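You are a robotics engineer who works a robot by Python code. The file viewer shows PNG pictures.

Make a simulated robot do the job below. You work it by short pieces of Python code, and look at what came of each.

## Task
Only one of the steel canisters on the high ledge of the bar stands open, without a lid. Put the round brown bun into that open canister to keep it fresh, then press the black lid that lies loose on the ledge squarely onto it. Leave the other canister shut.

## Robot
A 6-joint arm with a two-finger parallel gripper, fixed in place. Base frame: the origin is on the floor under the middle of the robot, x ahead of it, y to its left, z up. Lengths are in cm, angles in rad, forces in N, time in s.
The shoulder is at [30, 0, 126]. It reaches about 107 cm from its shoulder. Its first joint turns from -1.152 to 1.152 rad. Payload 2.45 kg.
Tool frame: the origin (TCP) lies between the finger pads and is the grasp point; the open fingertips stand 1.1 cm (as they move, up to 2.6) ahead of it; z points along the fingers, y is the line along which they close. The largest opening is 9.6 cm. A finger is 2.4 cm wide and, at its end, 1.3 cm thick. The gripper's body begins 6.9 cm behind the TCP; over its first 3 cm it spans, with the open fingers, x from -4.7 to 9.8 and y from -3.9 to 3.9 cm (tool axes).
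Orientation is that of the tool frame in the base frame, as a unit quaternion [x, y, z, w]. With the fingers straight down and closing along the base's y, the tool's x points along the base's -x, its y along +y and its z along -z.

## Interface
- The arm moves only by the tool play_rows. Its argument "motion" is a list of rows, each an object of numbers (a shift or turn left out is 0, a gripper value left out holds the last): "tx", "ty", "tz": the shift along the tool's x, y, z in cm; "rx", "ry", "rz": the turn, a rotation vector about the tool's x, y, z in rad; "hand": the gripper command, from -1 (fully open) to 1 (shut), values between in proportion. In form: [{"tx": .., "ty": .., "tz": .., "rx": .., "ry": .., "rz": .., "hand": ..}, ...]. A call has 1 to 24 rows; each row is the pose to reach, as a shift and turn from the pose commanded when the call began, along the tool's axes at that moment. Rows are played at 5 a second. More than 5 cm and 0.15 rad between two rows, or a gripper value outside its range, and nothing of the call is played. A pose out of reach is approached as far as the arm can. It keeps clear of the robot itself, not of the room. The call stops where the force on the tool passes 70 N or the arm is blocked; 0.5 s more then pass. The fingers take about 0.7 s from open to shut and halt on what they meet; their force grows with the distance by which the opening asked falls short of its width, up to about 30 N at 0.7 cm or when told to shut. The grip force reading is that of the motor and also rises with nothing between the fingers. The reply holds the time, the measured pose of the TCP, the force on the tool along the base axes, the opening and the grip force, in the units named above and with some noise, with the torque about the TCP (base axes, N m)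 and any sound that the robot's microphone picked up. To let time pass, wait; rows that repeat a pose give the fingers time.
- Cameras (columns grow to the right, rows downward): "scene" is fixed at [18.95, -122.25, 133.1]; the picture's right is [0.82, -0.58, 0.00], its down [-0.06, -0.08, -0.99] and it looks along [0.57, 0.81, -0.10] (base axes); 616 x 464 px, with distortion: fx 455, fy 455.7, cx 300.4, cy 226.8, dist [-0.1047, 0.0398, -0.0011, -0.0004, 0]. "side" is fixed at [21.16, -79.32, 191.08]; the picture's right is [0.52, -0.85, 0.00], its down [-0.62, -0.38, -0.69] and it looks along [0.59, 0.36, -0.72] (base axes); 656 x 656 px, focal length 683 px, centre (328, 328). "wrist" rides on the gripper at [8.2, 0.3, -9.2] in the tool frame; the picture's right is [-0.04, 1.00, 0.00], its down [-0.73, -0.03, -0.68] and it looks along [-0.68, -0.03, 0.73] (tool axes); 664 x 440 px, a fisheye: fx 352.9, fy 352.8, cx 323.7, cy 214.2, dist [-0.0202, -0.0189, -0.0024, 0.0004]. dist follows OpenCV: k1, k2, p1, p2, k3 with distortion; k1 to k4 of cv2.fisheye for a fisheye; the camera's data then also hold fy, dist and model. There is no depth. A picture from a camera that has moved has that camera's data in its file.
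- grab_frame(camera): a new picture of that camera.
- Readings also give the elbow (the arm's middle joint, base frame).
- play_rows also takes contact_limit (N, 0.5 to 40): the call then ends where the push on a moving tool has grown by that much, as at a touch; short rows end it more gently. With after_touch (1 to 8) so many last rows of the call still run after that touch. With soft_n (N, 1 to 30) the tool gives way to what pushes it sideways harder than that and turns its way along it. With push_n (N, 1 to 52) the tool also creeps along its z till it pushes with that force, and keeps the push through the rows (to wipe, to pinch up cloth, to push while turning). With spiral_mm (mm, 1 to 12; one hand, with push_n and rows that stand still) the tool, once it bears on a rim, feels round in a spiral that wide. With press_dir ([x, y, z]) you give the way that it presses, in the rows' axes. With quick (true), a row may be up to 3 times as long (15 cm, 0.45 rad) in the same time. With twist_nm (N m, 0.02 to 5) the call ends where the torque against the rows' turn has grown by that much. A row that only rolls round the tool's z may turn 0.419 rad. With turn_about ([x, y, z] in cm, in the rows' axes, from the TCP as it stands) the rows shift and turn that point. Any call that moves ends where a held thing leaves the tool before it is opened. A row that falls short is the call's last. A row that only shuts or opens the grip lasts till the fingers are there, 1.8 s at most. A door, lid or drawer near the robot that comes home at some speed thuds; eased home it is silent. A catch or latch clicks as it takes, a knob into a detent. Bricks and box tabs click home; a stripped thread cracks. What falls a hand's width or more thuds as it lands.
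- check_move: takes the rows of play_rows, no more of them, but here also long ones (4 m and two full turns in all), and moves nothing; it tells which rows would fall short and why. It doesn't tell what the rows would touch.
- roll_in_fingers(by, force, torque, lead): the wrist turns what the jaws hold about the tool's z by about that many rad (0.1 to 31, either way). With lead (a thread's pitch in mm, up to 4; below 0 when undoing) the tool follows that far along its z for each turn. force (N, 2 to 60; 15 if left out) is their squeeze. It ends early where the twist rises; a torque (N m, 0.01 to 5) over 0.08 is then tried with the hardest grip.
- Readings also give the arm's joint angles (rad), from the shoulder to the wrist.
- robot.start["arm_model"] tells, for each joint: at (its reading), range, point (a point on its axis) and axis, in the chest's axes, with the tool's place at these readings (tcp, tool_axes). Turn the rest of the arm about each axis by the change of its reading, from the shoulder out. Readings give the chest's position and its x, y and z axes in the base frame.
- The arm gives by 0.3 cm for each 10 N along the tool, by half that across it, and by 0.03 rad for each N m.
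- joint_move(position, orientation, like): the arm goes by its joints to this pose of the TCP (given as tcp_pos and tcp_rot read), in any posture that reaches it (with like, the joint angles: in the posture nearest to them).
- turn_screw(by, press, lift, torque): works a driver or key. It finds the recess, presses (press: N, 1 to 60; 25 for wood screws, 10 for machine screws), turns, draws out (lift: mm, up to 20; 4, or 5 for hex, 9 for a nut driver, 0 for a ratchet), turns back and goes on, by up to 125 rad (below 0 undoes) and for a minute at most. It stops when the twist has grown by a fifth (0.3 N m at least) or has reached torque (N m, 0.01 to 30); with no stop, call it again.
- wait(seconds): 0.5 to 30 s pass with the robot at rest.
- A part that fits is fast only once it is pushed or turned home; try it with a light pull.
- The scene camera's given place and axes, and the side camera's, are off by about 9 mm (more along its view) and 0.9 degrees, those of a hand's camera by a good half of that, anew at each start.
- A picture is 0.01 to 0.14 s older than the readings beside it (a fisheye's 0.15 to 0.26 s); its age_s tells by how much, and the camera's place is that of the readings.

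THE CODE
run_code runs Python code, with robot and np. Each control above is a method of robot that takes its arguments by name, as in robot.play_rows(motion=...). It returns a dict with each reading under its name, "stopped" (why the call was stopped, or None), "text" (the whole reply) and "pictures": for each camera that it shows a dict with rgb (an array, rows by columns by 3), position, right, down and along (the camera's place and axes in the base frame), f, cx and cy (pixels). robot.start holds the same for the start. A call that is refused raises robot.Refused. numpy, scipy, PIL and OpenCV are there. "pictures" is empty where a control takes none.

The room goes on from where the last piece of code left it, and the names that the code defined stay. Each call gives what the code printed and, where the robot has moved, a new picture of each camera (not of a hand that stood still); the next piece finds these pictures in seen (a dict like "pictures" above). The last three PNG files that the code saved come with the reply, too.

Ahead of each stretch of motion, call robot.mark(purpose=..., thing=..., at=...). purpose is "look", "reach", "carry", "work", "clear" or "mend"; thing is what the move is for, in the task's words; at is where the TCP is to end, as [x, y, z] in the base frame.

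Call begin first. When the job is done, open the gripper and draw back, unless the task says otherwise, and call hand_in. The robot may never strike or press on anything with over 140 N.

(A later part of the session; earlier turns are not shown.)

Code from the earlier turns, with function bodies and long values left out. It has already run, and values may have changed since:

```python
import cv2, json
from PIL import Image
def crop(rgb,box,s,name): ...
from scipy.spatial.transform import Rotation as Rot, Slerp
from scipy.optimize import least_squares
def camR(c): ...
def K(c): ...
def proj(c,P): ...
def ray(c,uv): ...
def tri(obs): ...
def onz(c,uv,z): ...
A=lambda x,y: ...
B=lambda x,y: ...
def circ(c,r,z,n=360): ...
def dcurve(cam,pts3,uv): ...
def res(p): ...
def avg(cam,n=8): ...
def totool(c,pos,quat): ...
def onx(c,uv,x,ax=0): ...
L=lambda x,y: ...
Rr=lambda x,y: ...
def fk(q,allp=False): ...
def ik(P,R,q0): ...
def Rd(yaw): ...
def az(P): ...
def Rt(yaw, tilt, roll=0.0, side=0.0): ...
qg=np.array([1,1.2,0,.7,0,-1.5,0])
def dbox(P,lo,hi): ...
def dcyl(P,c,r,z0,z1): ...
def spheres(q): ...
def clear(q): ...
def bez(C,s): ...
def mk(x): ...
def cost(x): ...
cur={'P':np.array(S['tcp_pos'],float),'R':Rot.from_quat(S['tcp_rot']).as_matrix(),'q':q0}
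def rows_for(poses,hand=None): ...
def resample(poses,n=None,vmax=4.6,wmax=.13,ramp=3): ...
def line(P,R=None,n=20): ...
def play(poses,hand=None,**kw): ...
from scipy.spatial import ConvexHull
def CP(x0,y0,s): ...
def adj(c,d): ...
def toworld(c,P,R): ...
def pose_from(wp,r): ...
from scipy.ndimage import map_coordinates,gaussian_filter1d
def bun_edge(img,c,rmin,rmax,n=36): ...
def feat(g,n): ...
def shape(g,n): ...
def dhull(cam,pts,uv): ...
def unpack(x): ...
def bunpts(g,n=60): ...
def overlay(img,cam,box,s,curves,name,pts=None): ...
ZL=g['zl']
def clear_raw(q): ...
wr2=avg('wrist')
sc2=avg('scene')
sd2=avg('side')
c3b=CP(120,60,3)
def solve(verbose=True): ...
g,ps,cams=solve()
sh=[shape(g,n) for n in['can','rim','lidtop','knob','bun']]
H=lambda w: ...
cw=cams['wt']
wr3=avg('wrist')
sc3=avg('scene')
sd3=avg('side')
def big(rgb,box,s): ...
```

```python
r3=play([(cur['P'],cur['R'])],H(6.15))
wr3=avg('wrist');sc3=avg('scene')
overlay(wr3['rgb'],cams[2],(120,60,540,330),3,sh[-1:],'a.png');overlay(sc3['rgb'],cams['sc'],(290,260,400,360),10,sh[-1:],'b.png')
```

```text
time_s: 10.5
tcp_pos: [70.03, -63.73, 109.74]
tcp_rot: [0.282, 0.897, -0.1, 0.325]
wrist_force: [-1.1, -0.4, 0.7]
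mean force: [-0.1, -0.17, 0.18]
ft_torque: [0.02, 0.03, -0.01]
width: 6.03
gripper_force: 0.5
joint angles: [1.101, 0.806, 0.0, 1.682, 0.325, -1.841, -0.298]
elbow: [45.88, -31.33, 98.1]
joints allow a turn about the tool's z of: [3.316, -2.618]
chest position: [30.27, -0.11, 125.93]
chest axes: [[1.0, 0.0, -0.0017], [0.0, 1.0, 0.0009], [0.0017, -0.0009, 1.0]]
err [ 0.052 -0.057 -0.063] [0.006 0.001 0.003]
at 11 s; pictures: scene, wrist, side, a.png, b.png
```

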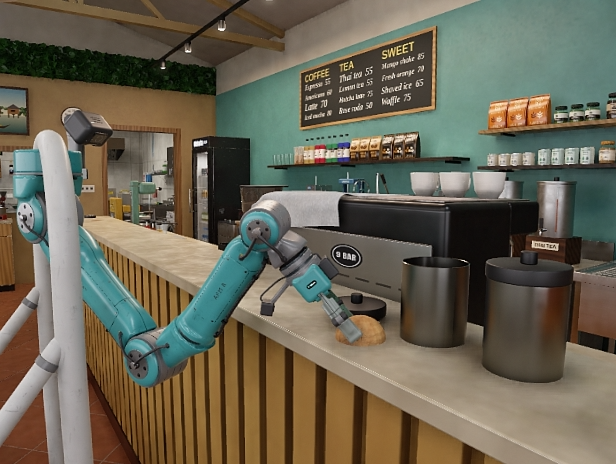

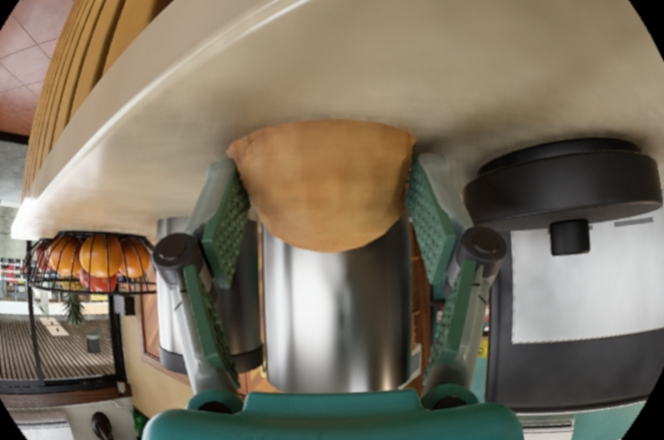

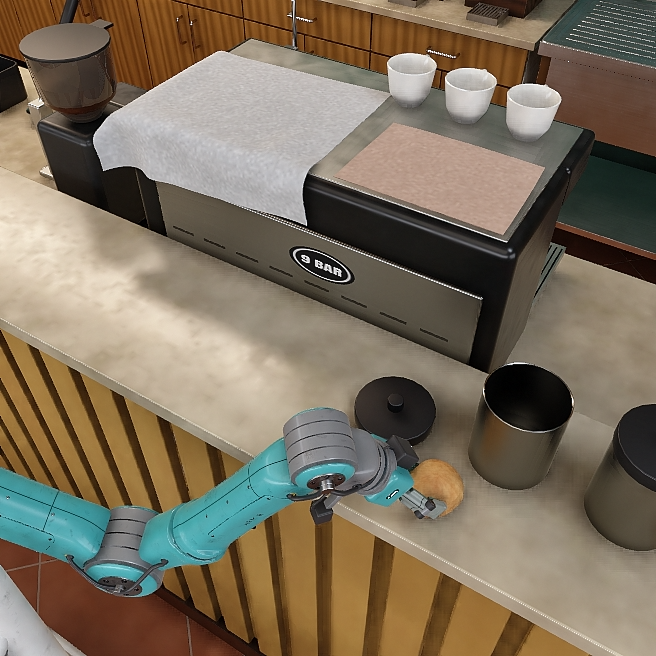

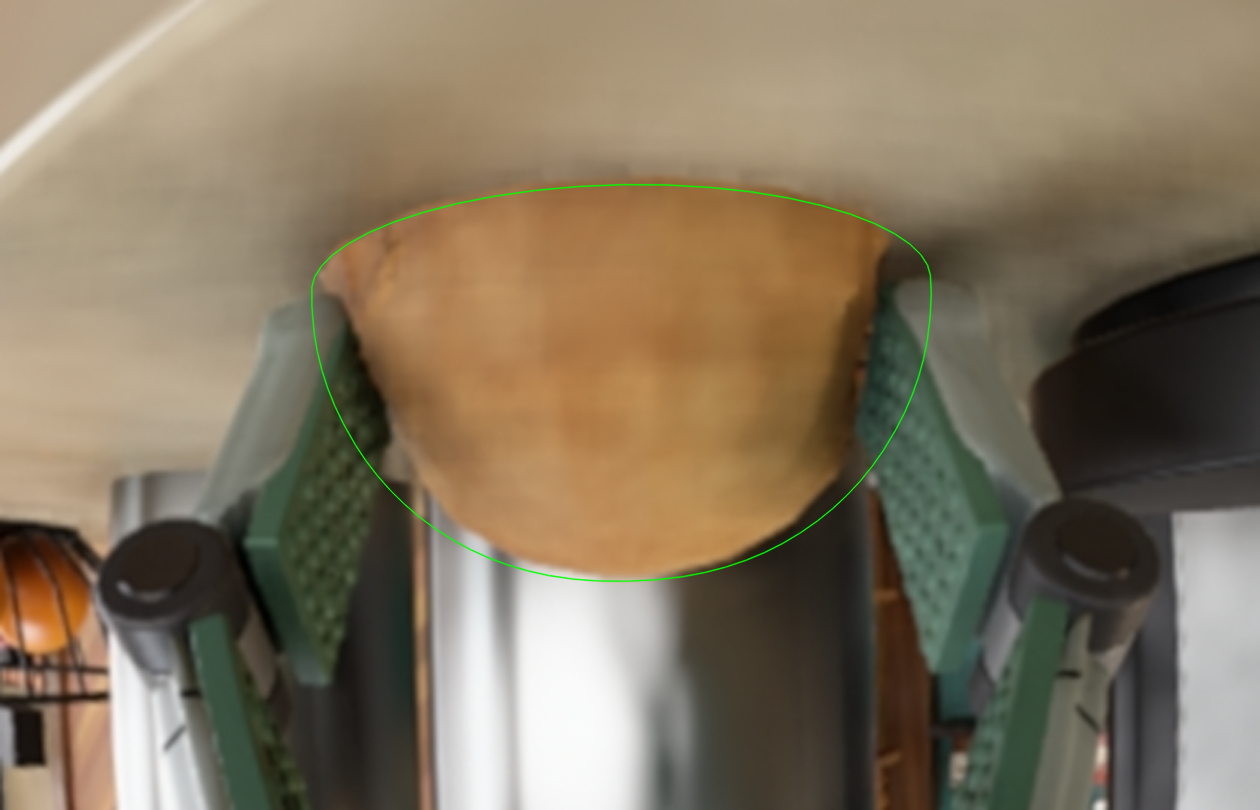

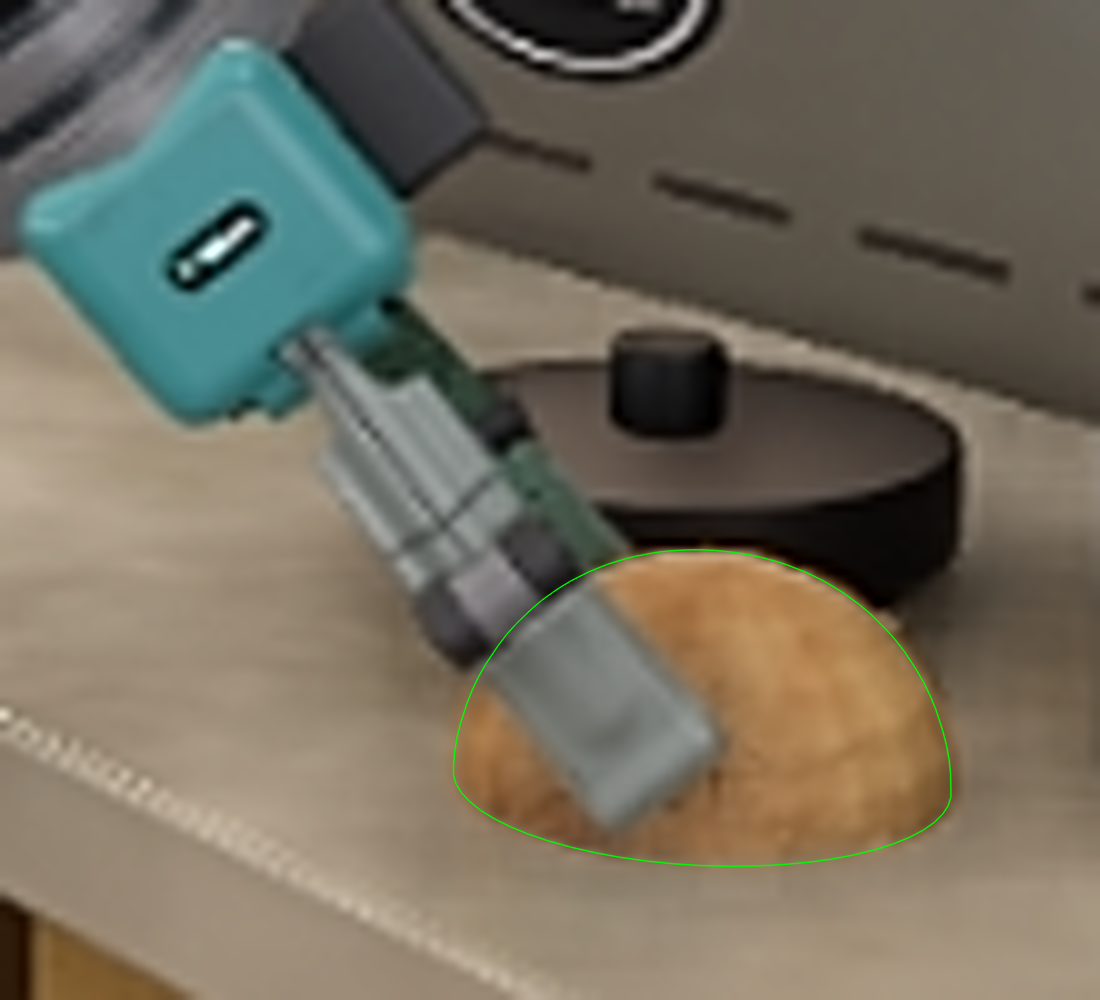

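```python
P=cur['P']+[0,0,3.]
robot.mark(purpose='carry',thing='round brown bun',at=[float(v) for v in P])
r4=play(resample(line(P),vmax=1.6))
wr4=avg('wrist');sc4=avg('scene');sd4=avg('side')
Image.fromarray(np.vstack([big(w['rgb'],(200,100,460,265),4) for w in(wr3,wr4)])).save('a.png')
overlay(sc4['rgb'],cams['sc'],(290,250,400,350),10,sh[-1:],'b.png')
```

```text
time_s: 11.6
tcp_pos: [70.03, -63.52, 112.88]
tcp_rot: [0.282, 0.897, -0.099, 0.324]
wrist_force: [-0.5, -0.3, -1.2]
ft_torque: [0.01, 0.0, 0.01]
width: 5.99
gripper_force: 0.1
joint angles: [1.101, 0.857, 0.0, 1.679, 0.328, -1.887, -0.283]
elbow: [46.27, -32.62, 99.95]
joints allow a turn about the tool's z of: [3.142, -2.618]
chest position: [30.28, -0.12, 125.93]
chest axes: [[1.0, 0.0, -0.0017], [0.0, 1.0, 0.0009], [0.0017, -0.0009, 1.0]]
err [0.052 0.153 0.077] [0.008 0.002 0.004]
at 12 s; pictures: scene, wrist, side, a.png, b.png
```

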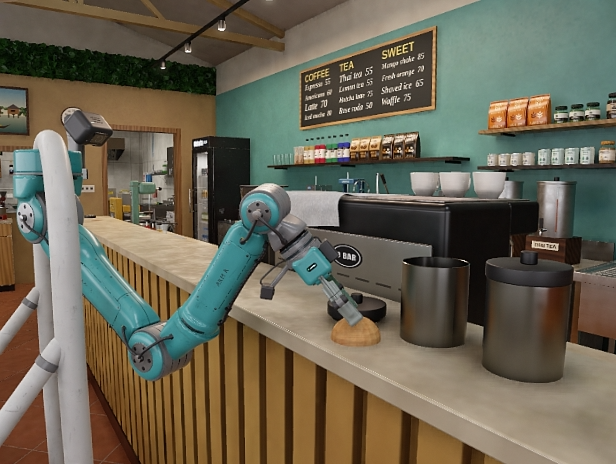

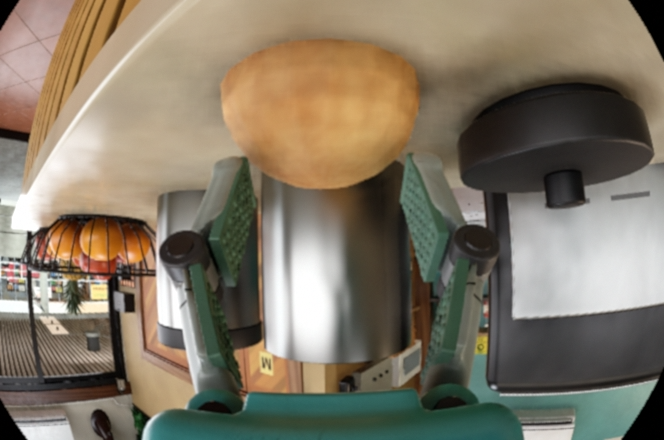

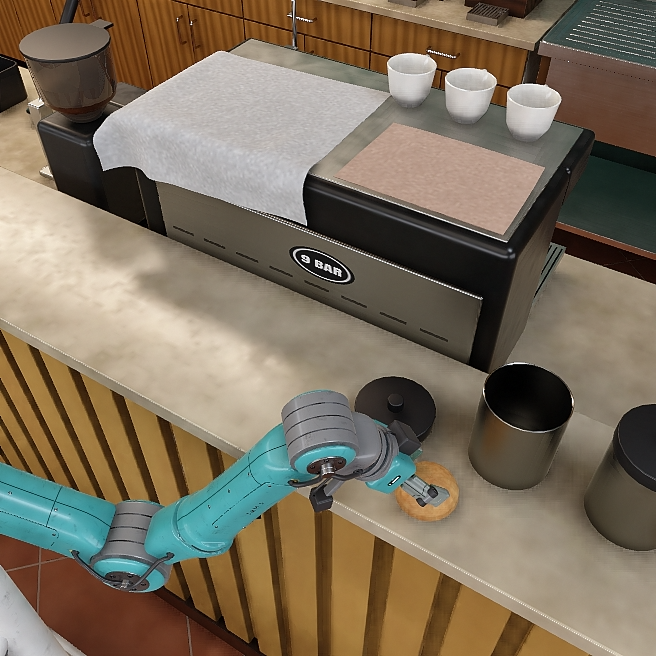

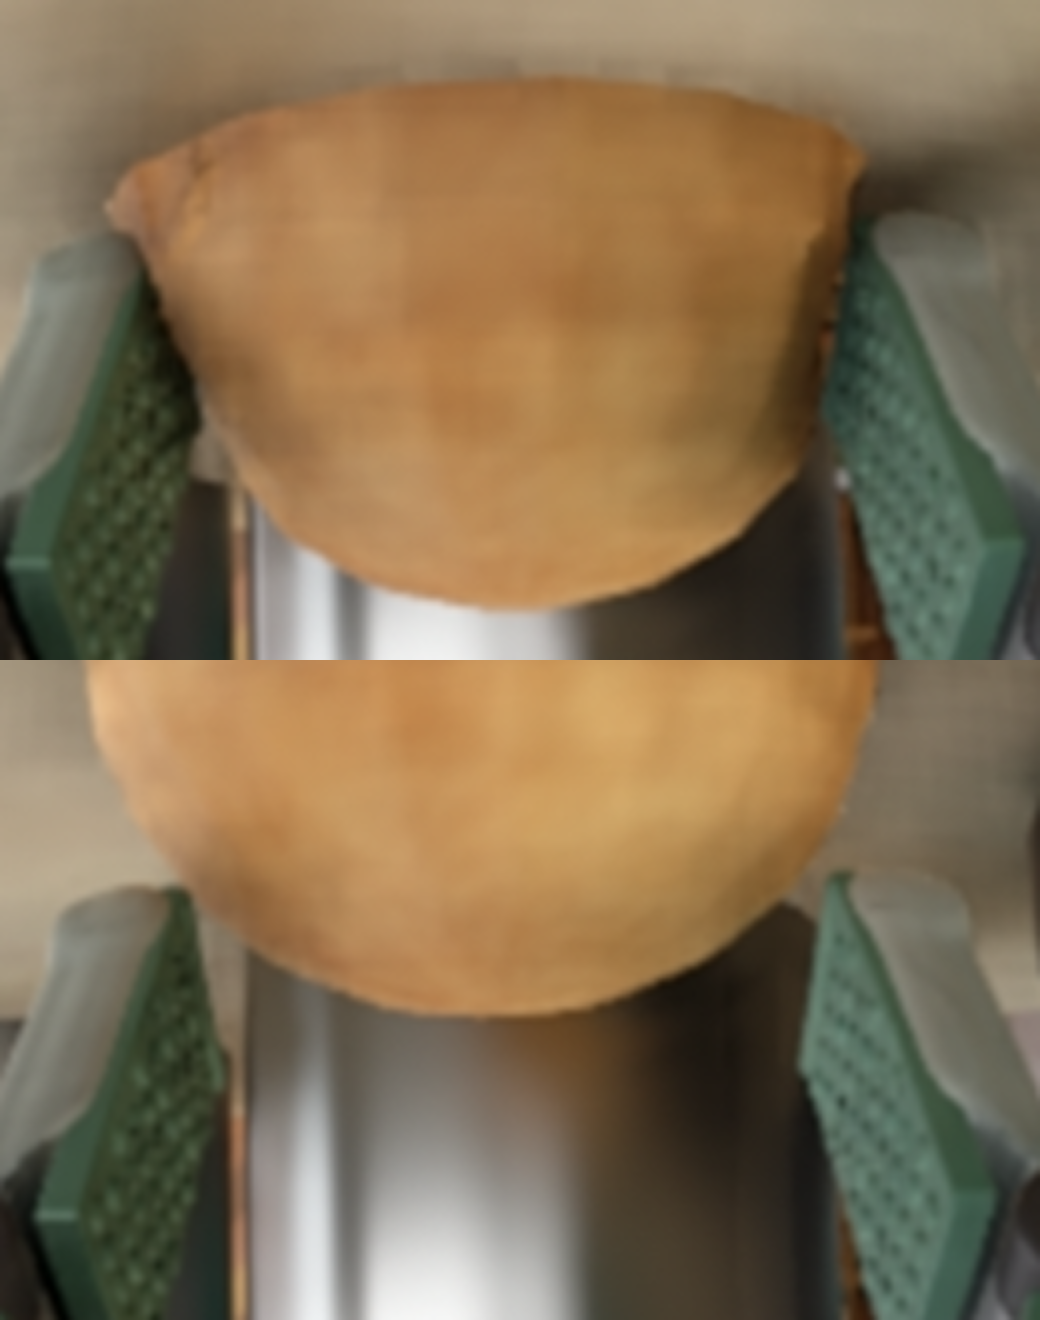

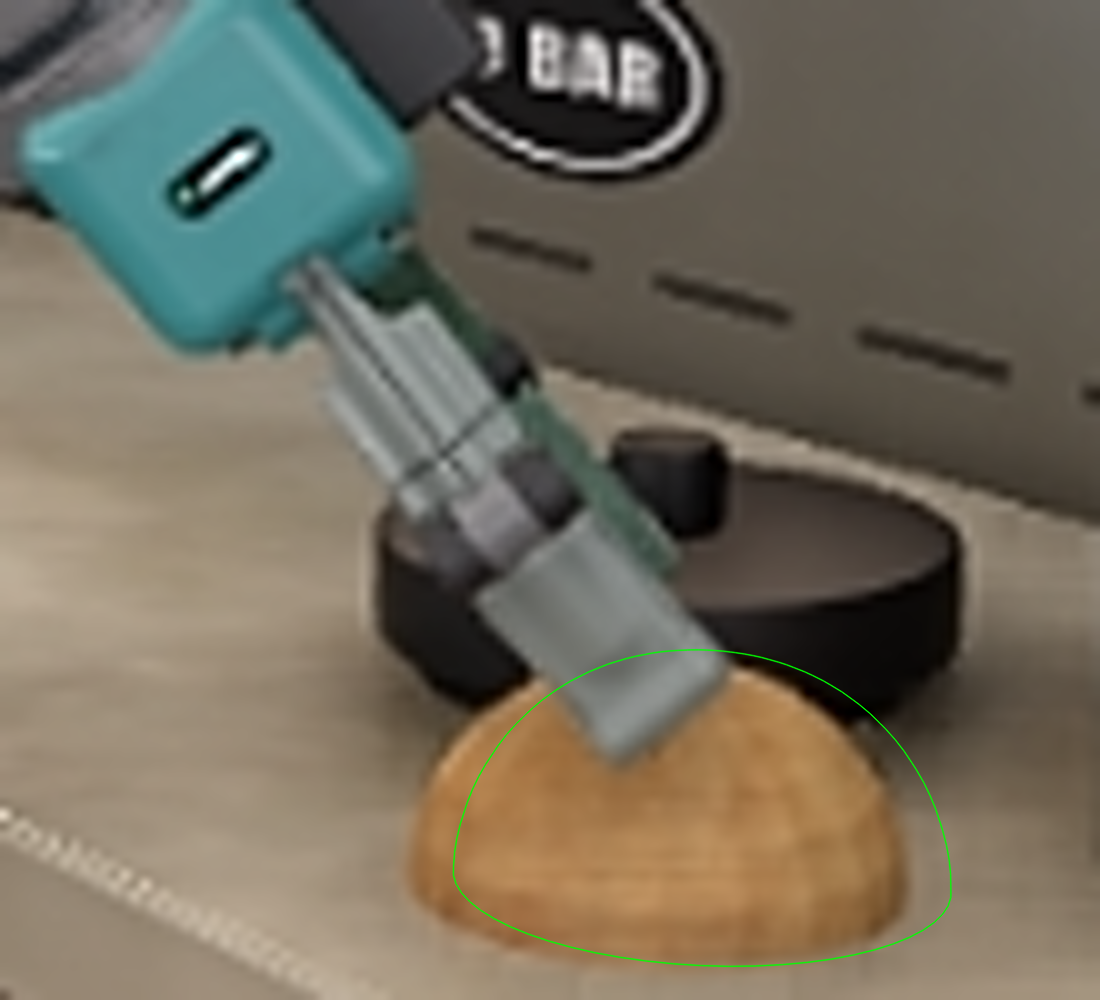

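```python
P4,R4=pose_from(wr4,r4);print(P4,cur['P'])
crop(wr4['rgb'],(200,20,664,380),3,'a.png')
bW4=bun_edge(wr4['rgb'],(320,110),60,110)
def fe(img,cam,pts3,gfun,half=4,n=40,sign=0):
    p=proj(cam,pts3);h=ConvexHull(p);v=p[h.vertices];v=np.r_[v,v[:1]]
    s=np.r_[0,np.cumsum(np.linalg.norm(np.diff(v,axis=0),axis=1))];out=[];G=gfun(img.astype(float))
    for u in np.linspace(0,s[-1],n,endpoint=False):
        i=min(np.searchsorted(s,u,'right')-1,len(v)-2);t=(v[i+1]-v[i])/(s[i+1]-s[i]);c=v[i]+t*(u-s[i]);nn=np.array([t[1],-t[0]])
        rr=np.arange(-half-2,half+2,.1);val=map_coordinates(G,[c[1]+rr*nn[1],c[0]+rr*nn[0]],order=1,mode='nearest')
        d=gaussian_filter1d(val,7,order=1);d=np.abs(d) if sign==0 else sign*d;d[:20]=0;d[-20:]=0
        out.append(c+rr[d.argmax()]*nn)
    return np.array(out)
og=lambda f:(f[...,0]-f[...,2])-0.22*f[...,1]
g4=dict(g);g4['bx']-=.7;g4['by']+=.4
eA=fe(sc4['rgb'],cams['sc'],bunpts(g4),og,sign=-1);eA=eA[eA[:,1]>321]
eB=fe(sd4['rgb'],cams['sd'],bunpts(g4),og,sign=-1);eB=eB[(eB[:,0]>420)|(eB[:,1]>495)]
def f(x):
    gg=dict(g);gg['bx'],gg['by']=x[:2];b=bunpts(gg);cw=toworld(cams['wt'],P4+x[2:5],R4)
    return np.r_[dhull(cams['sc'],b,eA),dhull(cams['sd'],b,eB),dhull(cw,b,bW4)/2,x[2:5]/.15]
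o=least_squares(f,[71.2,-64.6,0,0,0],loss='soft_l1');print(o.x,np.abs(o.fun).mean(),np.abs(o.fun).max())
bc=np.array([o.x[0],o.x[1],g['zl']]);g4['bx'],g4['by']=o.x[:2]
print('true tcp',P4+o.x[2:5])
def tipz(w): return 1.1-3.62+np.sqrt(5.25**2-(w/2+1.24-2.25)**2)
print([round(tipz(w),2) for w in(9.6,7.6,6,4.5,2.2,0)])
for t in(28,30,32):
  for yaw in(-35,-30):
    R=Rt(np.radians(yaw),np.radians(t));u=np.array([np.cos(np.radians(yaw)),np.sin(np.radians(yaw)),0])
    P=bc+[0,0,.2]-.45*u-R@np.array([1.15,0,tipz(4.6)-.08]);q,e=ik(P,R,qg)
    fo=np.array([P+R@np.array([sx*1.2,6.1,z]) for sx in(-1,1) for z in(1.1,0)])
    print(t,yaw,P,q,round(e,2),clear(q),'lid gap',dcyl(fo,(g['lx'],g['ly2']),g['lr'],108,110).min())
```

```text
[ 70.137 -63.552 112.874] [ 69.978 -63.673 112.803]
[ 71.18  -64.618  -0.289   0.078  -0.301] 0.46806414543941977 9.946234801720891
true tcp [ 69.847 -63.475 112.573]
[np.float64(1.11), np.float64(1.93), np.float64(2.34), np.float64(2.58), np.float64(2.73), np.float64(2.63)]
28 -35 [ 70.686 -64.272 110.135] [ 1.067  0.92   0.     1.512  0.227 -1.977 -0.318] 0.0 {'upper': 8.7, 'fore': 4.8, 'hand': 7.7, 'cam': 5.3, 'fing': 1.7} lid gap 0.850278375749788
28 -30 [ 70.658 -64.317 110.135] [ 1.08   0.928  0.     1.494  0.274 -1.984 -0.39 ] 0.0 {'upper': 9.0, 'fore': 5.2, 'hand': 7.7, 'cam': 5.5, 'fing': 1.7} lid gap 0.862801467579339
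30 -35 [ 70.608 -64.217 110.128] [ 1.072  0.902  0.     1.54   0.242 -1.955 -0.314] 0.0 {'upper': 9.1, 'fore': 5.0, 'hand': 7.5, 'cam': 4.9, 'fing': 1.7} lid gap 0.8587946202120422
30 -30 [ 70.575 -64.269 110.128] [ 1.086  0.911  0.     1.521  0.292 -1.961 -0.385] 0.0 {'upper': 9.4, 'fore': 5.5, 'hand': 7.5, 'cam': 5.1, 'fing': 1.7} lid gap 0.8847860579575144
32 -35 [ 70.53  -64.163 110.118] [ 1.077  0.885  0.     1.566  0.257 -1.931 -0.311] 0.0 {'upper': 9.5, 'fore': 5.3, 'hand': 7.3, 'cam': 4.6, 'fing': 1.7} lid gap 0.8684992306321453
32 -30 [ 70.493 -64.221 110.118] [ 1.092  0.894  0.     1.546  0.31  -1.938 -0.382] 0.0 {'upper': 9.9, 'fore': 5.8, 'hand': 7.3, 'cam': 4.8, 'fing': 1.7} lid gap 0.9081584648230194
at 12 s; pictures: a.png
```

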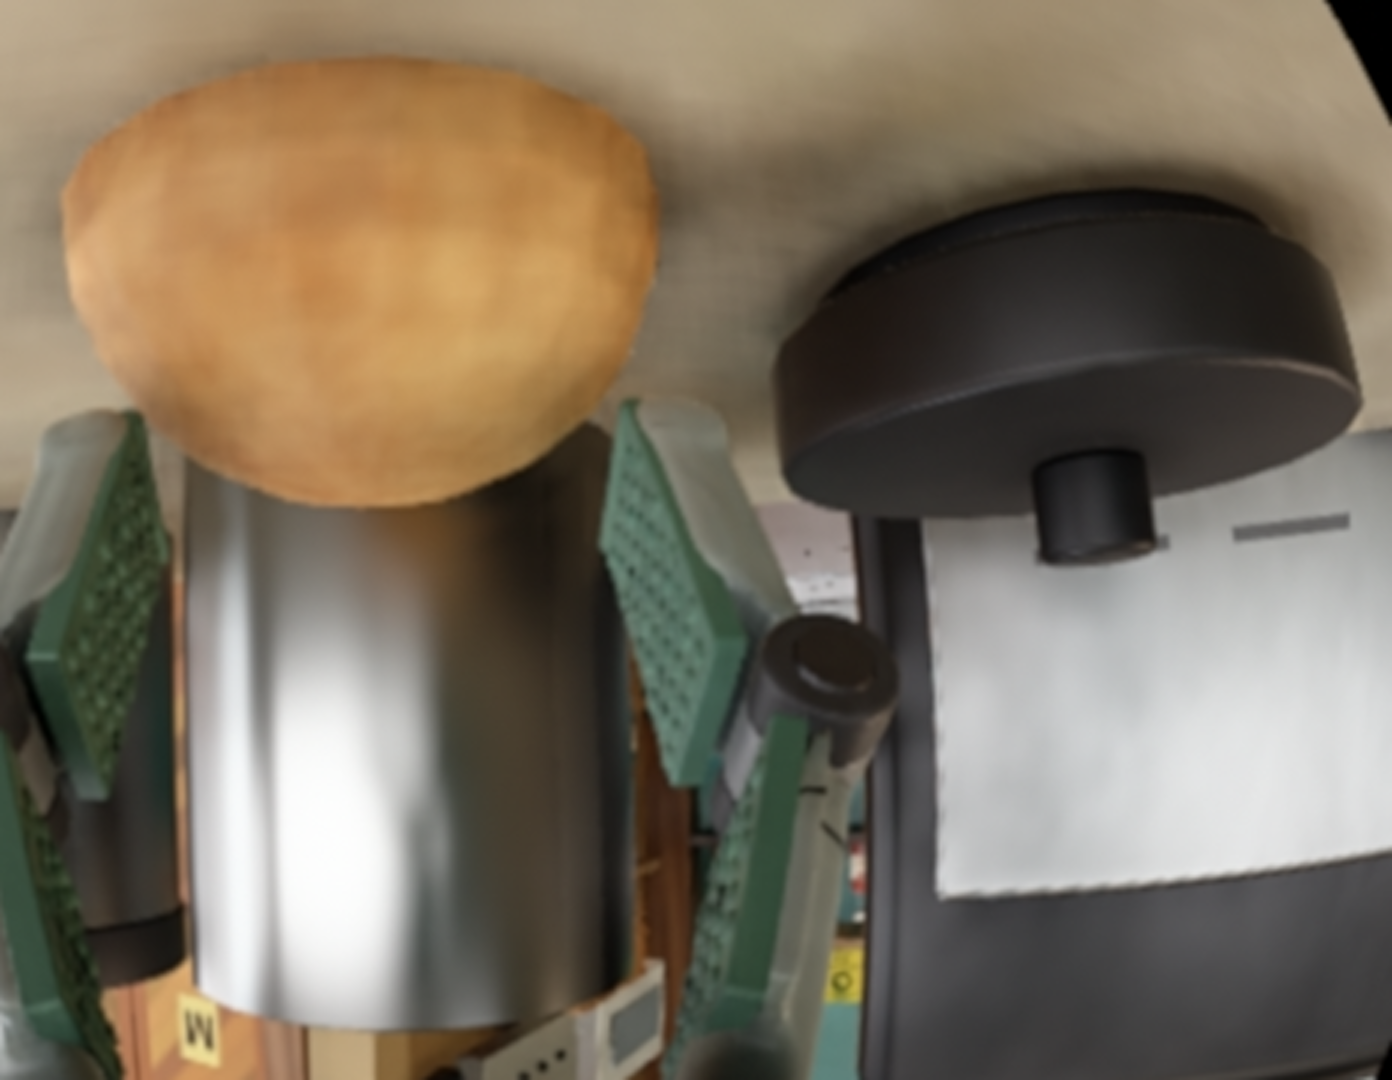

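```python
yaw=np.radians(-35);Rb=Rt(yaw,np.radians(30));u=np.array([np.cos(yaw),np.sin(yaw),0]);bias=np.array([.1,-.12,.15])
Pw=lambda w:bc+[0,0,.22]-.45*u-Rb@np.array([1.15,0,tipz(w)-.08])+bias
Pa=Pw(9.6)+[0,0,.25];ss_=np.linspace(0,1,30)
PP=bez([cur['P'],[Pa[0],Pa[1],cur['P'][2]+.3],[Pa[0],Pa[1],cur['P'][2]],Pa],ss_)
sl=Slerp([0,1],Rot.from_matrix(np.array([cur['R'],Rb])))
path=resample([(p,sl(min(1,s*1.4)).as_matrix()) for p,s in zip(PP,ss_)],n=9,vmax=1.2,wmax=.04,ramp=2)
print([round(p[2],2) for p,_ in path],robot.check_move(motion=rows_for(path))['text'])
robot.mark(purpose='mend',thing='round brown bun',at=[float(v) for v in Pw(4.7)])
r5=play(path,-1)
if not r5['stopped'] and abs(r5['wrist_force'][2])<3:
    ws=[8.8,8.0,7.2,6.4,5.6,4.7,4.7]
    r5=play([(Pw(w),Rb) for w in ws],[H(w) for w in ws])
wr5=avg('wrist');sc5=avg('scene');sd5=avg('side')
crop(wr5['rgb'],(120,60,540,330),3,'a.png');overlay(sc5['rgb'],cams['sc'],(290,260,400,360),10,[bunpts(g4)],'b.png')
```

```text
[np.float64(112.85), np.float64(112.89), np.float64(112.82), np.float64(112.61), np.float64(112.23), np.float64(111.62), np.float64(110.69), np.float64(109.75), np.float64(109.29)] every row is in reach
time_s: 13.7
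tcp_pos: [71.37, -64.84, 109.21]
tcp_rot: [0.289, 0.922, -0.075, 0.247]
wrist_force: [0.9, -0.5, -1.3]
ft_torque: [-0.05, 0.01, 0.02]
width: 9.61
gripper_force: 0.2
joint angles: [1.068, 0.902, 0.0, 1.52, 0.244, -1.937, -0.316]
elbow: [47.97, -32.83, 101.49]
joints allow a turn about the tool's z of: [3.316, -2.618]
chest position: [30.28, -0.12, 125.93]
chest axes: [[1.0, 0.0, -0.0018], [0.0, 1.0, 0.001], [0.0018, -0.001, 1.0]]
err [ 0.066 -0.085 -0.077] [ 0.005 -0.001  0.005]
time_s: 15.2
tcp_pos: [70.71, -64.31, 110.34]
tcp_rot: [0.29, 0.922, -0.074, 0.245]
wrist_force: [-0.5, 0.8, -0.7]
ft_torque: [0.04, 0.01, -0.01]
width: 4.76
gripper_force: 2.9
joint angles: [1.073, 0.911, 0.0, 1.539, 0.248, -1.97, -0.311]
elbow: [48.21, -32.89, 102.14]
joints allow a turn about the tool's z of: [3.316, -2.618]
chest position: [30.28, -0.12, 125.93]
chest axes: [[1.0, 0.0, -0.0018], [0.0, 1.0, 0.001], [0.0018, -0.001, 1.0]]
err [-0.003  0.031  0.053] [0.008 0.002 0.003]
at 15 s; pictures: scene, wrist, side, a.png, b.png
```

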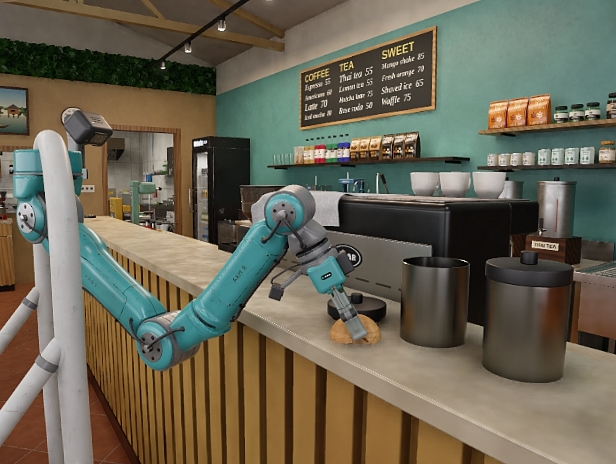

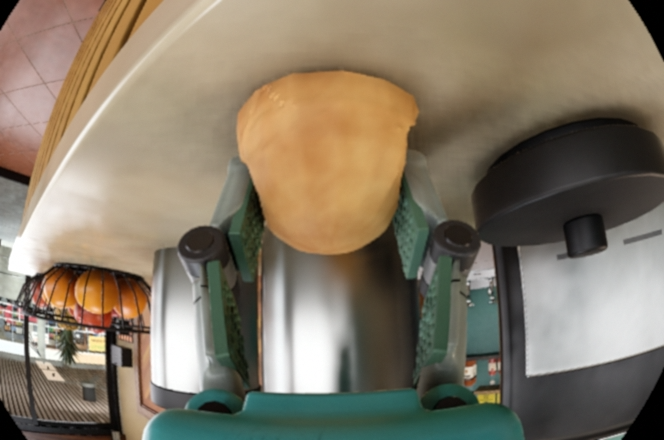

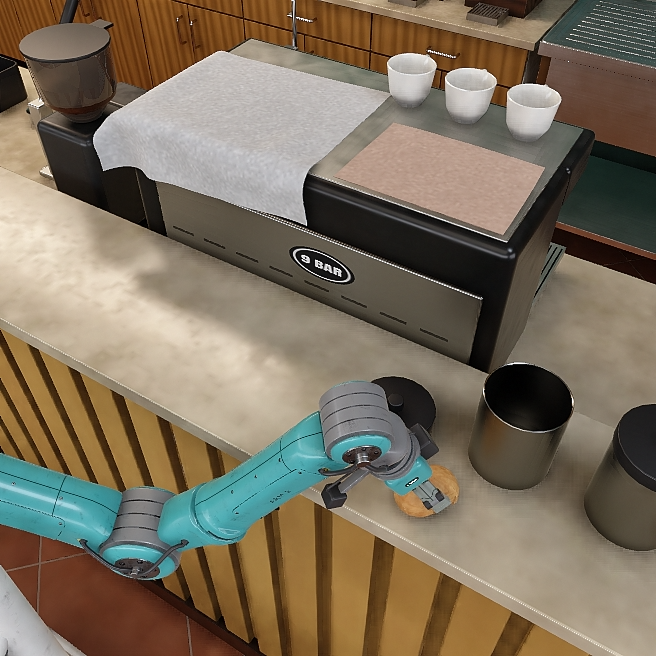

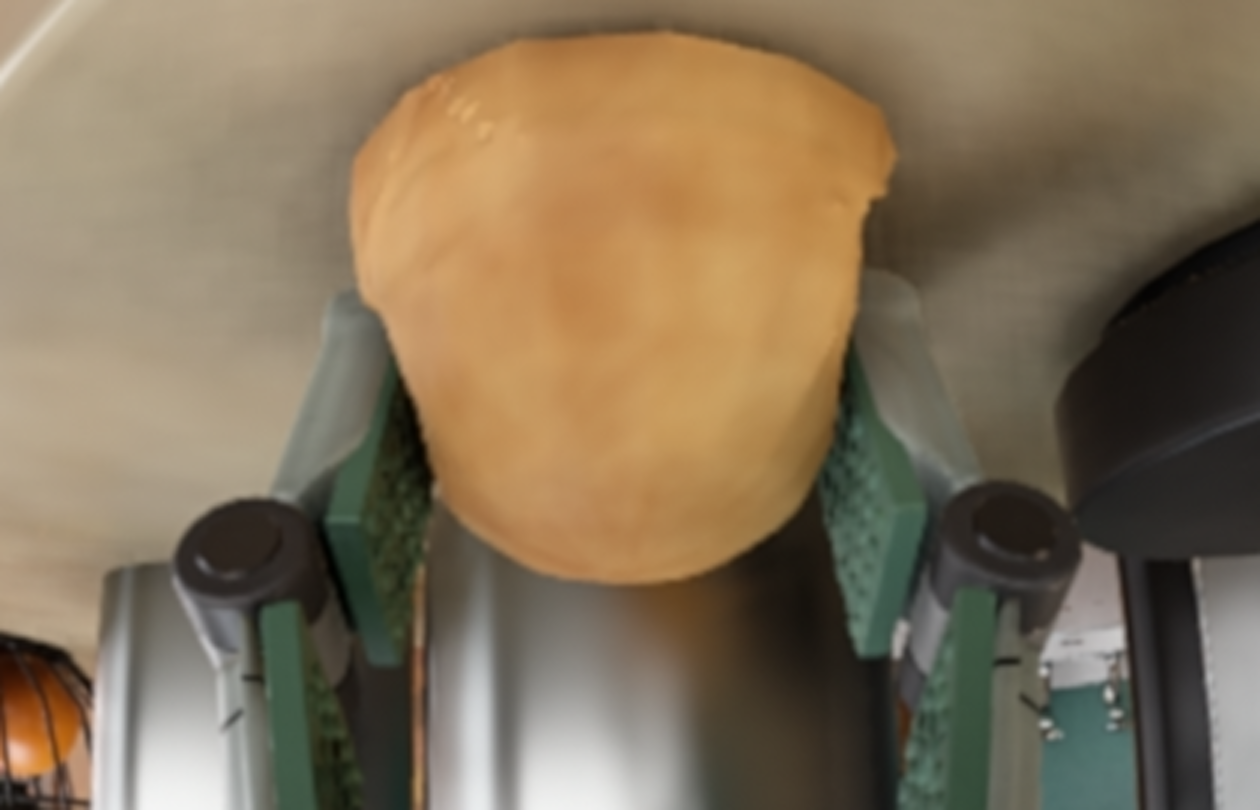

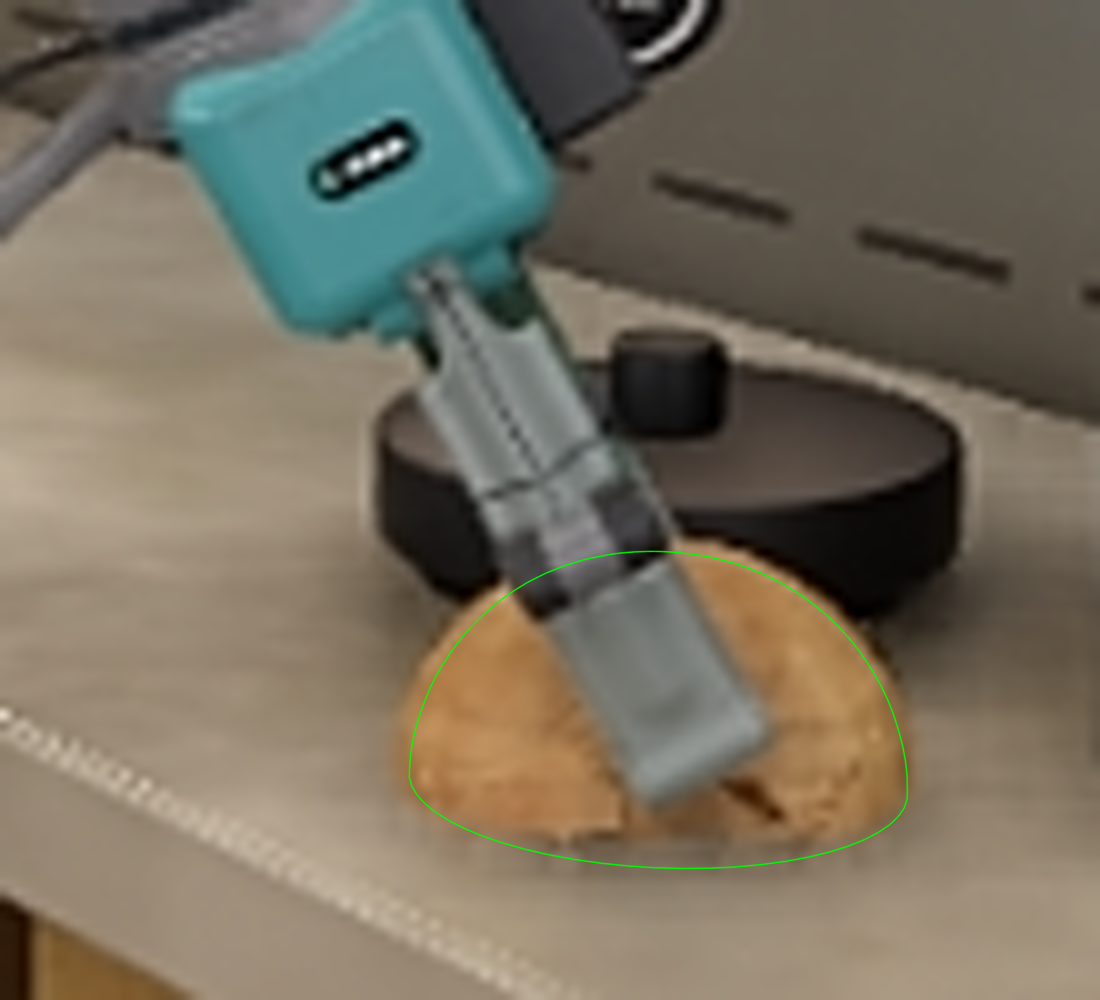

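```python
Pgr=cur['P'].copy();P=cur['P']+[0,0,4.]
path=resample(line(P,Rt(np.radians(-38),np.radians(32.5))),vmax=1.4)
print(robot.check_move(motion=rows_for(path))['text'])
robot.mark(purpose='carry',thing='round brown bun',at=[float(v) for v in P])
r6=play(path)
wr6=avg('wrist');sc6=avg('scene');sd6=avg('side')
Image.fromarray(np.vstack([big(w['rgb'],(180,40,480,265),3) for w in(wr5,wr6)])).save('a.png')
overlay(sc6['rgb'],cams['sc'],(290,250,400,350),10,[bunpts(g4)+[0,0,4]],'b.png')
```

```text
every row is in reach
time_s: 16.6
tcp_pos: [70.61, -64.29, 114.32]
tcp_rot: [0.31, 0.909, -0.087, 0.263]
wrist_force: [0.0, 0.0, -0.4]
ft_torque: [0.01, 0.05, -0.01]
width: 4.67
gripper_force: 1.2
joint angles: [1.072, 0.953, 0.0, 1.566, 0.243, -1.986, -0.253]
elbow: [48.57, -34.13, 103.7]
joints allow a turn about the tool's z of: [3.142, -2.618]
chest position: [30.28, -0.12, 125.93]
chest axes: [[1.0, 0.0, -0.0018], [0.0, 1.0, 0.001], [0.0018, -0.001, 1.0]]
err [-0.103  0.051  0.033] [0.007 0.001 0.007]
at 17 s; pictures: scene, wrist, side, a.png, b.png
```

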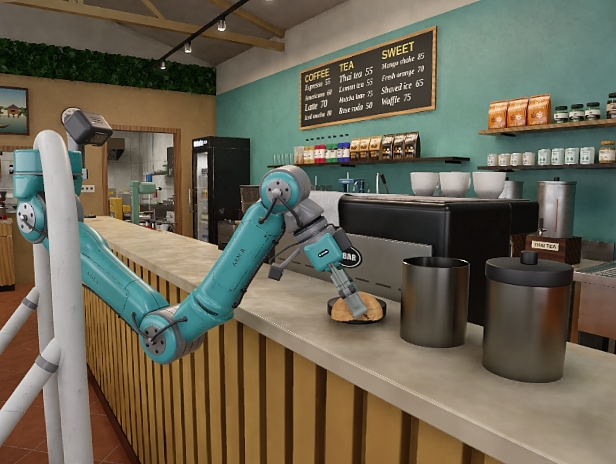

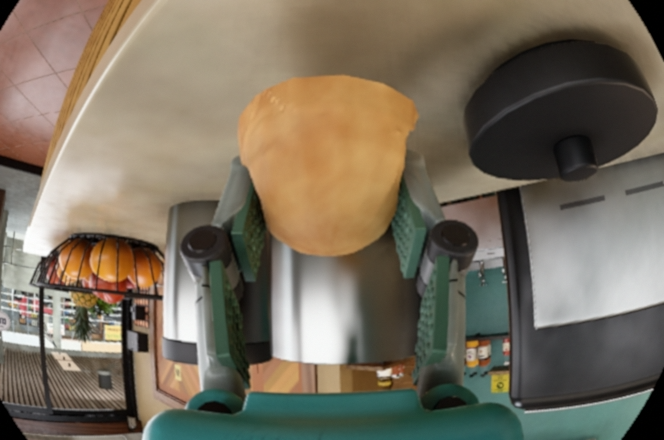

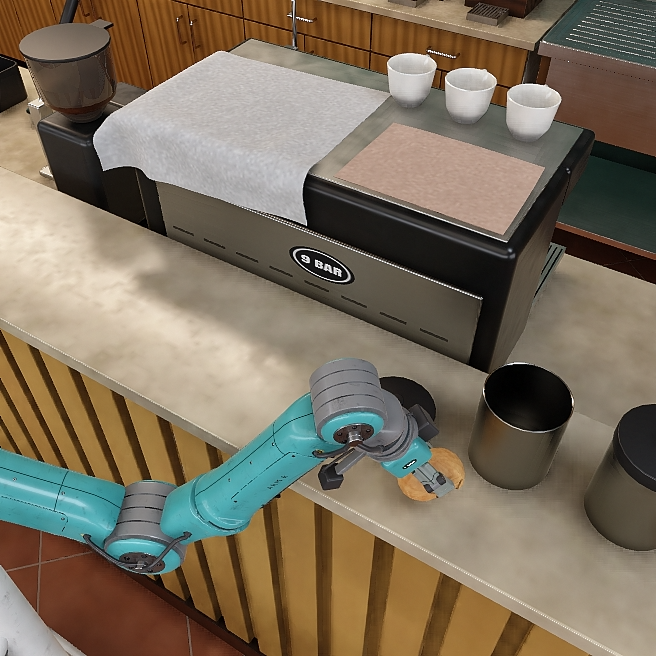

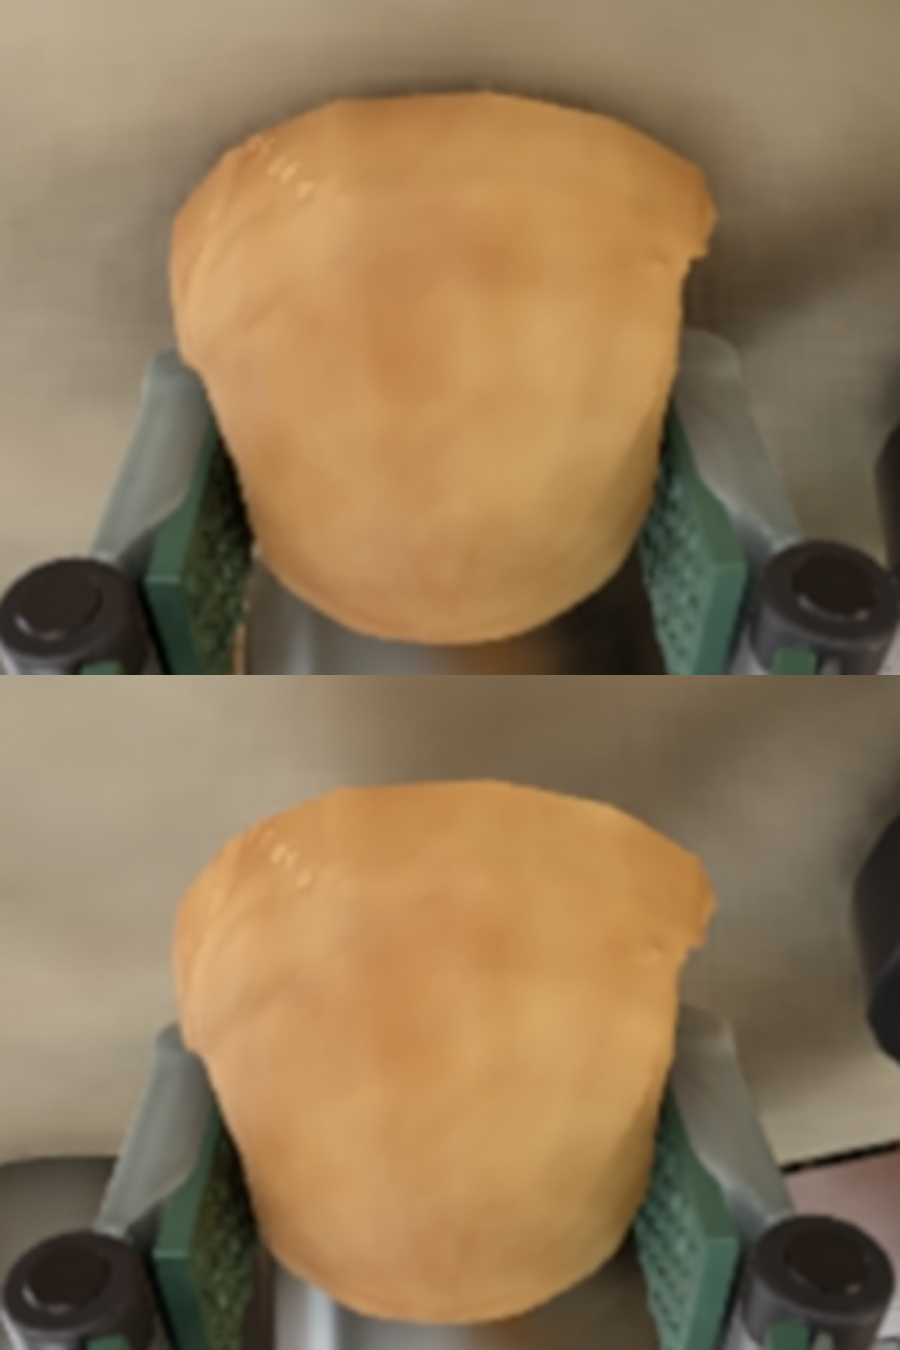

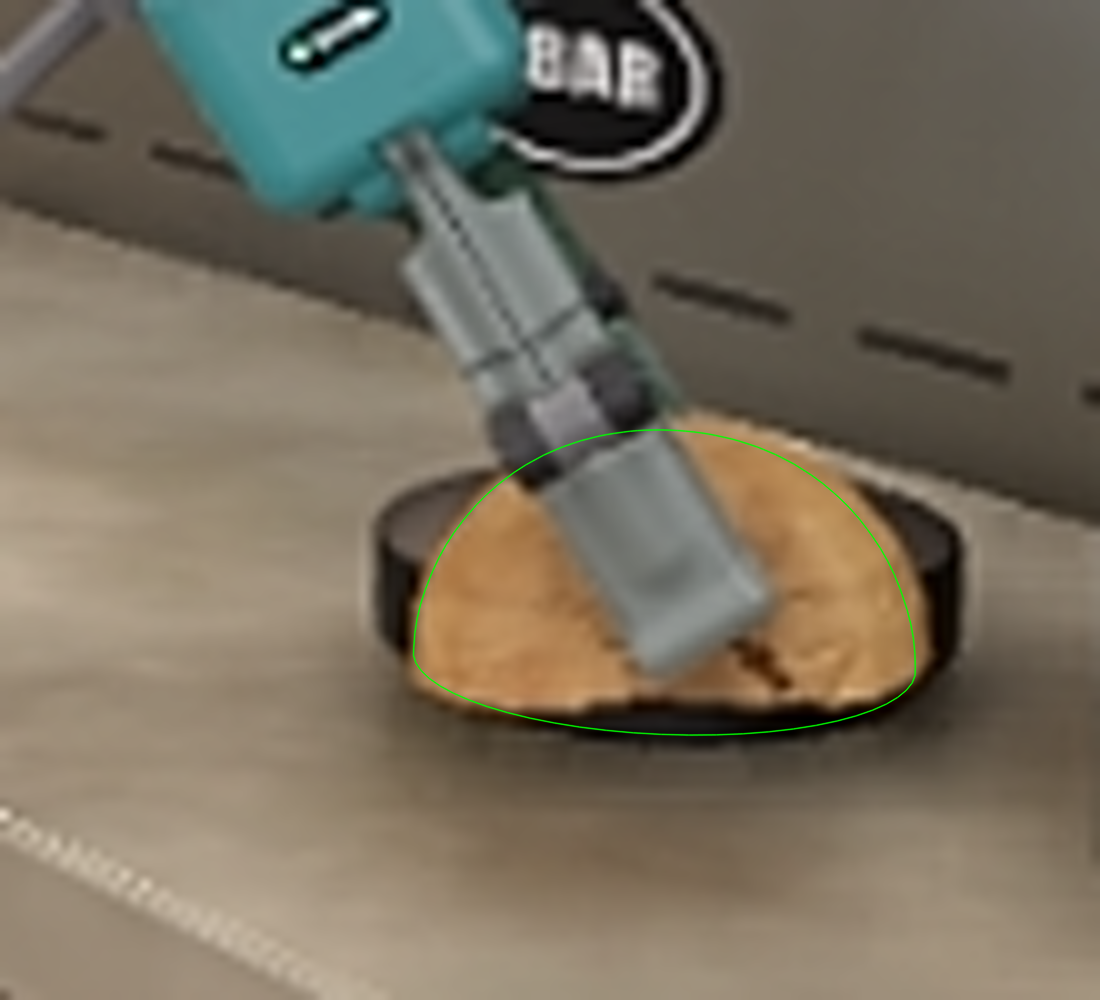

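```python
bt=Rb.T@(bc-(Pgr-bias));print(bt)
gb=dict(g4);gb['br']=4.6;BP=(bunpts(gb,24)-(Pgr-bias))@Rb
cc=np.array([g['cx'],g['cy'],g['czt']]);yc=az(cc);uc=np.array([np.cos(yc),np.sin(yc),0]);vc=np.array([-uc[1],uc[0],0])
b0=cur['P']-bias+cur['R']@bt;b1=cc+.35*uc+[0,0,1.6]
ss_=np.linspace(0,1,41)
BB=bez([b0,b0+[0,0,9],b0+[.5,-1,14.5],b1+[-2,1.2,2],b1],ss_)
TT=bez([[32.5,-38],[38,-43],[47,-50],[25,np.degrees(yc)],[22,np.degrees(yc)]],ss_)
raw=[];q=cur['q']
for i,(b,(t,y)) in enumerate(zip(BB,TT)):
    R=Rt(np.radians(y),np.radians(t));P=b-R@bt;raw.append((P+bias,R))
    if i%3==0 or i==40:
        q,e=ik(P,R,q);print(b,round(t,1),q,round(e,2),'bun gap',dcyl(BP@R.T+P,cc,5.75,ZL,cc[2]).min().round(2),min(clear(q).values()))
path=resample(raw,vmax=2.2,wmax=.07);print(len(path),robot.check_move(motion=rows_for(path))['text'])
print(onx(cams['wt'],[L(76,530),Rr(646,495)],1.15))
```

```text
[0.87  0.    2.892]
[ 71.259 -64.726 111.231] 32.5 [ 1.069  0.944  0.     1.567  0.233 -1.972 -0.255] 0.0 bun gap 3.2 5.6
[ 71.289 -64.765 113.807] 34.2 [ 1.068  0.972  0.     1.583  0.228 -1.981 -0.224] 0.0 bun gap 3.17 6.1
[ 71.424 -64.9   116.116] 35.8 [ 1.064  0.999  0.     1.591  0.218 -1.984 -0.195] 0.0 bun gap 3.0 6.6
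[ 71.721 -65.151 118.134] 37.2 [ 1.058  1.026  0.     1.588  0.202 -1.981 -0.168] 0.0 bun gap 2.65 6.8
[ 72.216 -65.529 119.845] 37.9 [ 1.05   1.057  0.     1.569  0.181 -1.976 -0.145] 0.0 bun gap 2.05 6.5
[ 72.927 -66.038 121.239] 38.1 [ 1.038  1.091  0.     1.534  0.154 -1.969 -0.124] 0.0 bun gap 1.67 6.1
[ 73.856 -66.669 122.315] 37.5 [ 1.024  1.129  0.     1.48   0.125 -1.96  -0.104] 0.0 bun gap 2.2 5.7
[ 74.985 -67.408 123.08 ] 36.3 [ 1.009  1.172  0.     1.406  0.096 -1.948 -0.087] 0.0 bun gap 2.76 5.4
[ 76.279 -68.231 123.548] 34.4 [ 0.994  1.221  0.     1.31   0.069 -1.933 -0.07 ] 0.0 bun gap 3.06 5.1
[ 77.682 -69.103 123.74 ] 32.0 [ 0.979  1.276  0.     1.193  0.045 -1.912 -0.053] 0.0 bun gap 3.13 4.9
[ 79.125 -69.983 123.684] 29.3 [ 0.966  1.338  0.     1.055  0.026 -1.881 -0.036] 0.0 bun gap 2.99 4.7
[ 80.515 -70.82  123.418] 26.6 [ 0.955  1.406  0.     0.897  0.013 -1.839 -0.022] 0.0 bun gap 2.5 4.5
[ 81.744 -71.553 122.986] 24.1 [ 0.946  1.481  0.     0.722  0.005 -1.781 -0.009] 0.0 bun gap 1.88 4.1
[ 82.687 -72.112 122.439] 22.4 [ 0.94   1.555  0.     0.545  0.001 -1.71  -0.001] 0.0 bun gap 1.19 3.5
[ 82.913 -72.247 122.242] 22.0 [ 0.939  1.577  0.     0.493  0.    -1.686 -0.   ] 0.0 bun gap 0.96 3.3
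13 every row is in reach
[[ 1.15  -6.7   -3.922]
 [ 1.15   6.722 -3.928]]
at 17 s; pictures: scene, wrist, side
```

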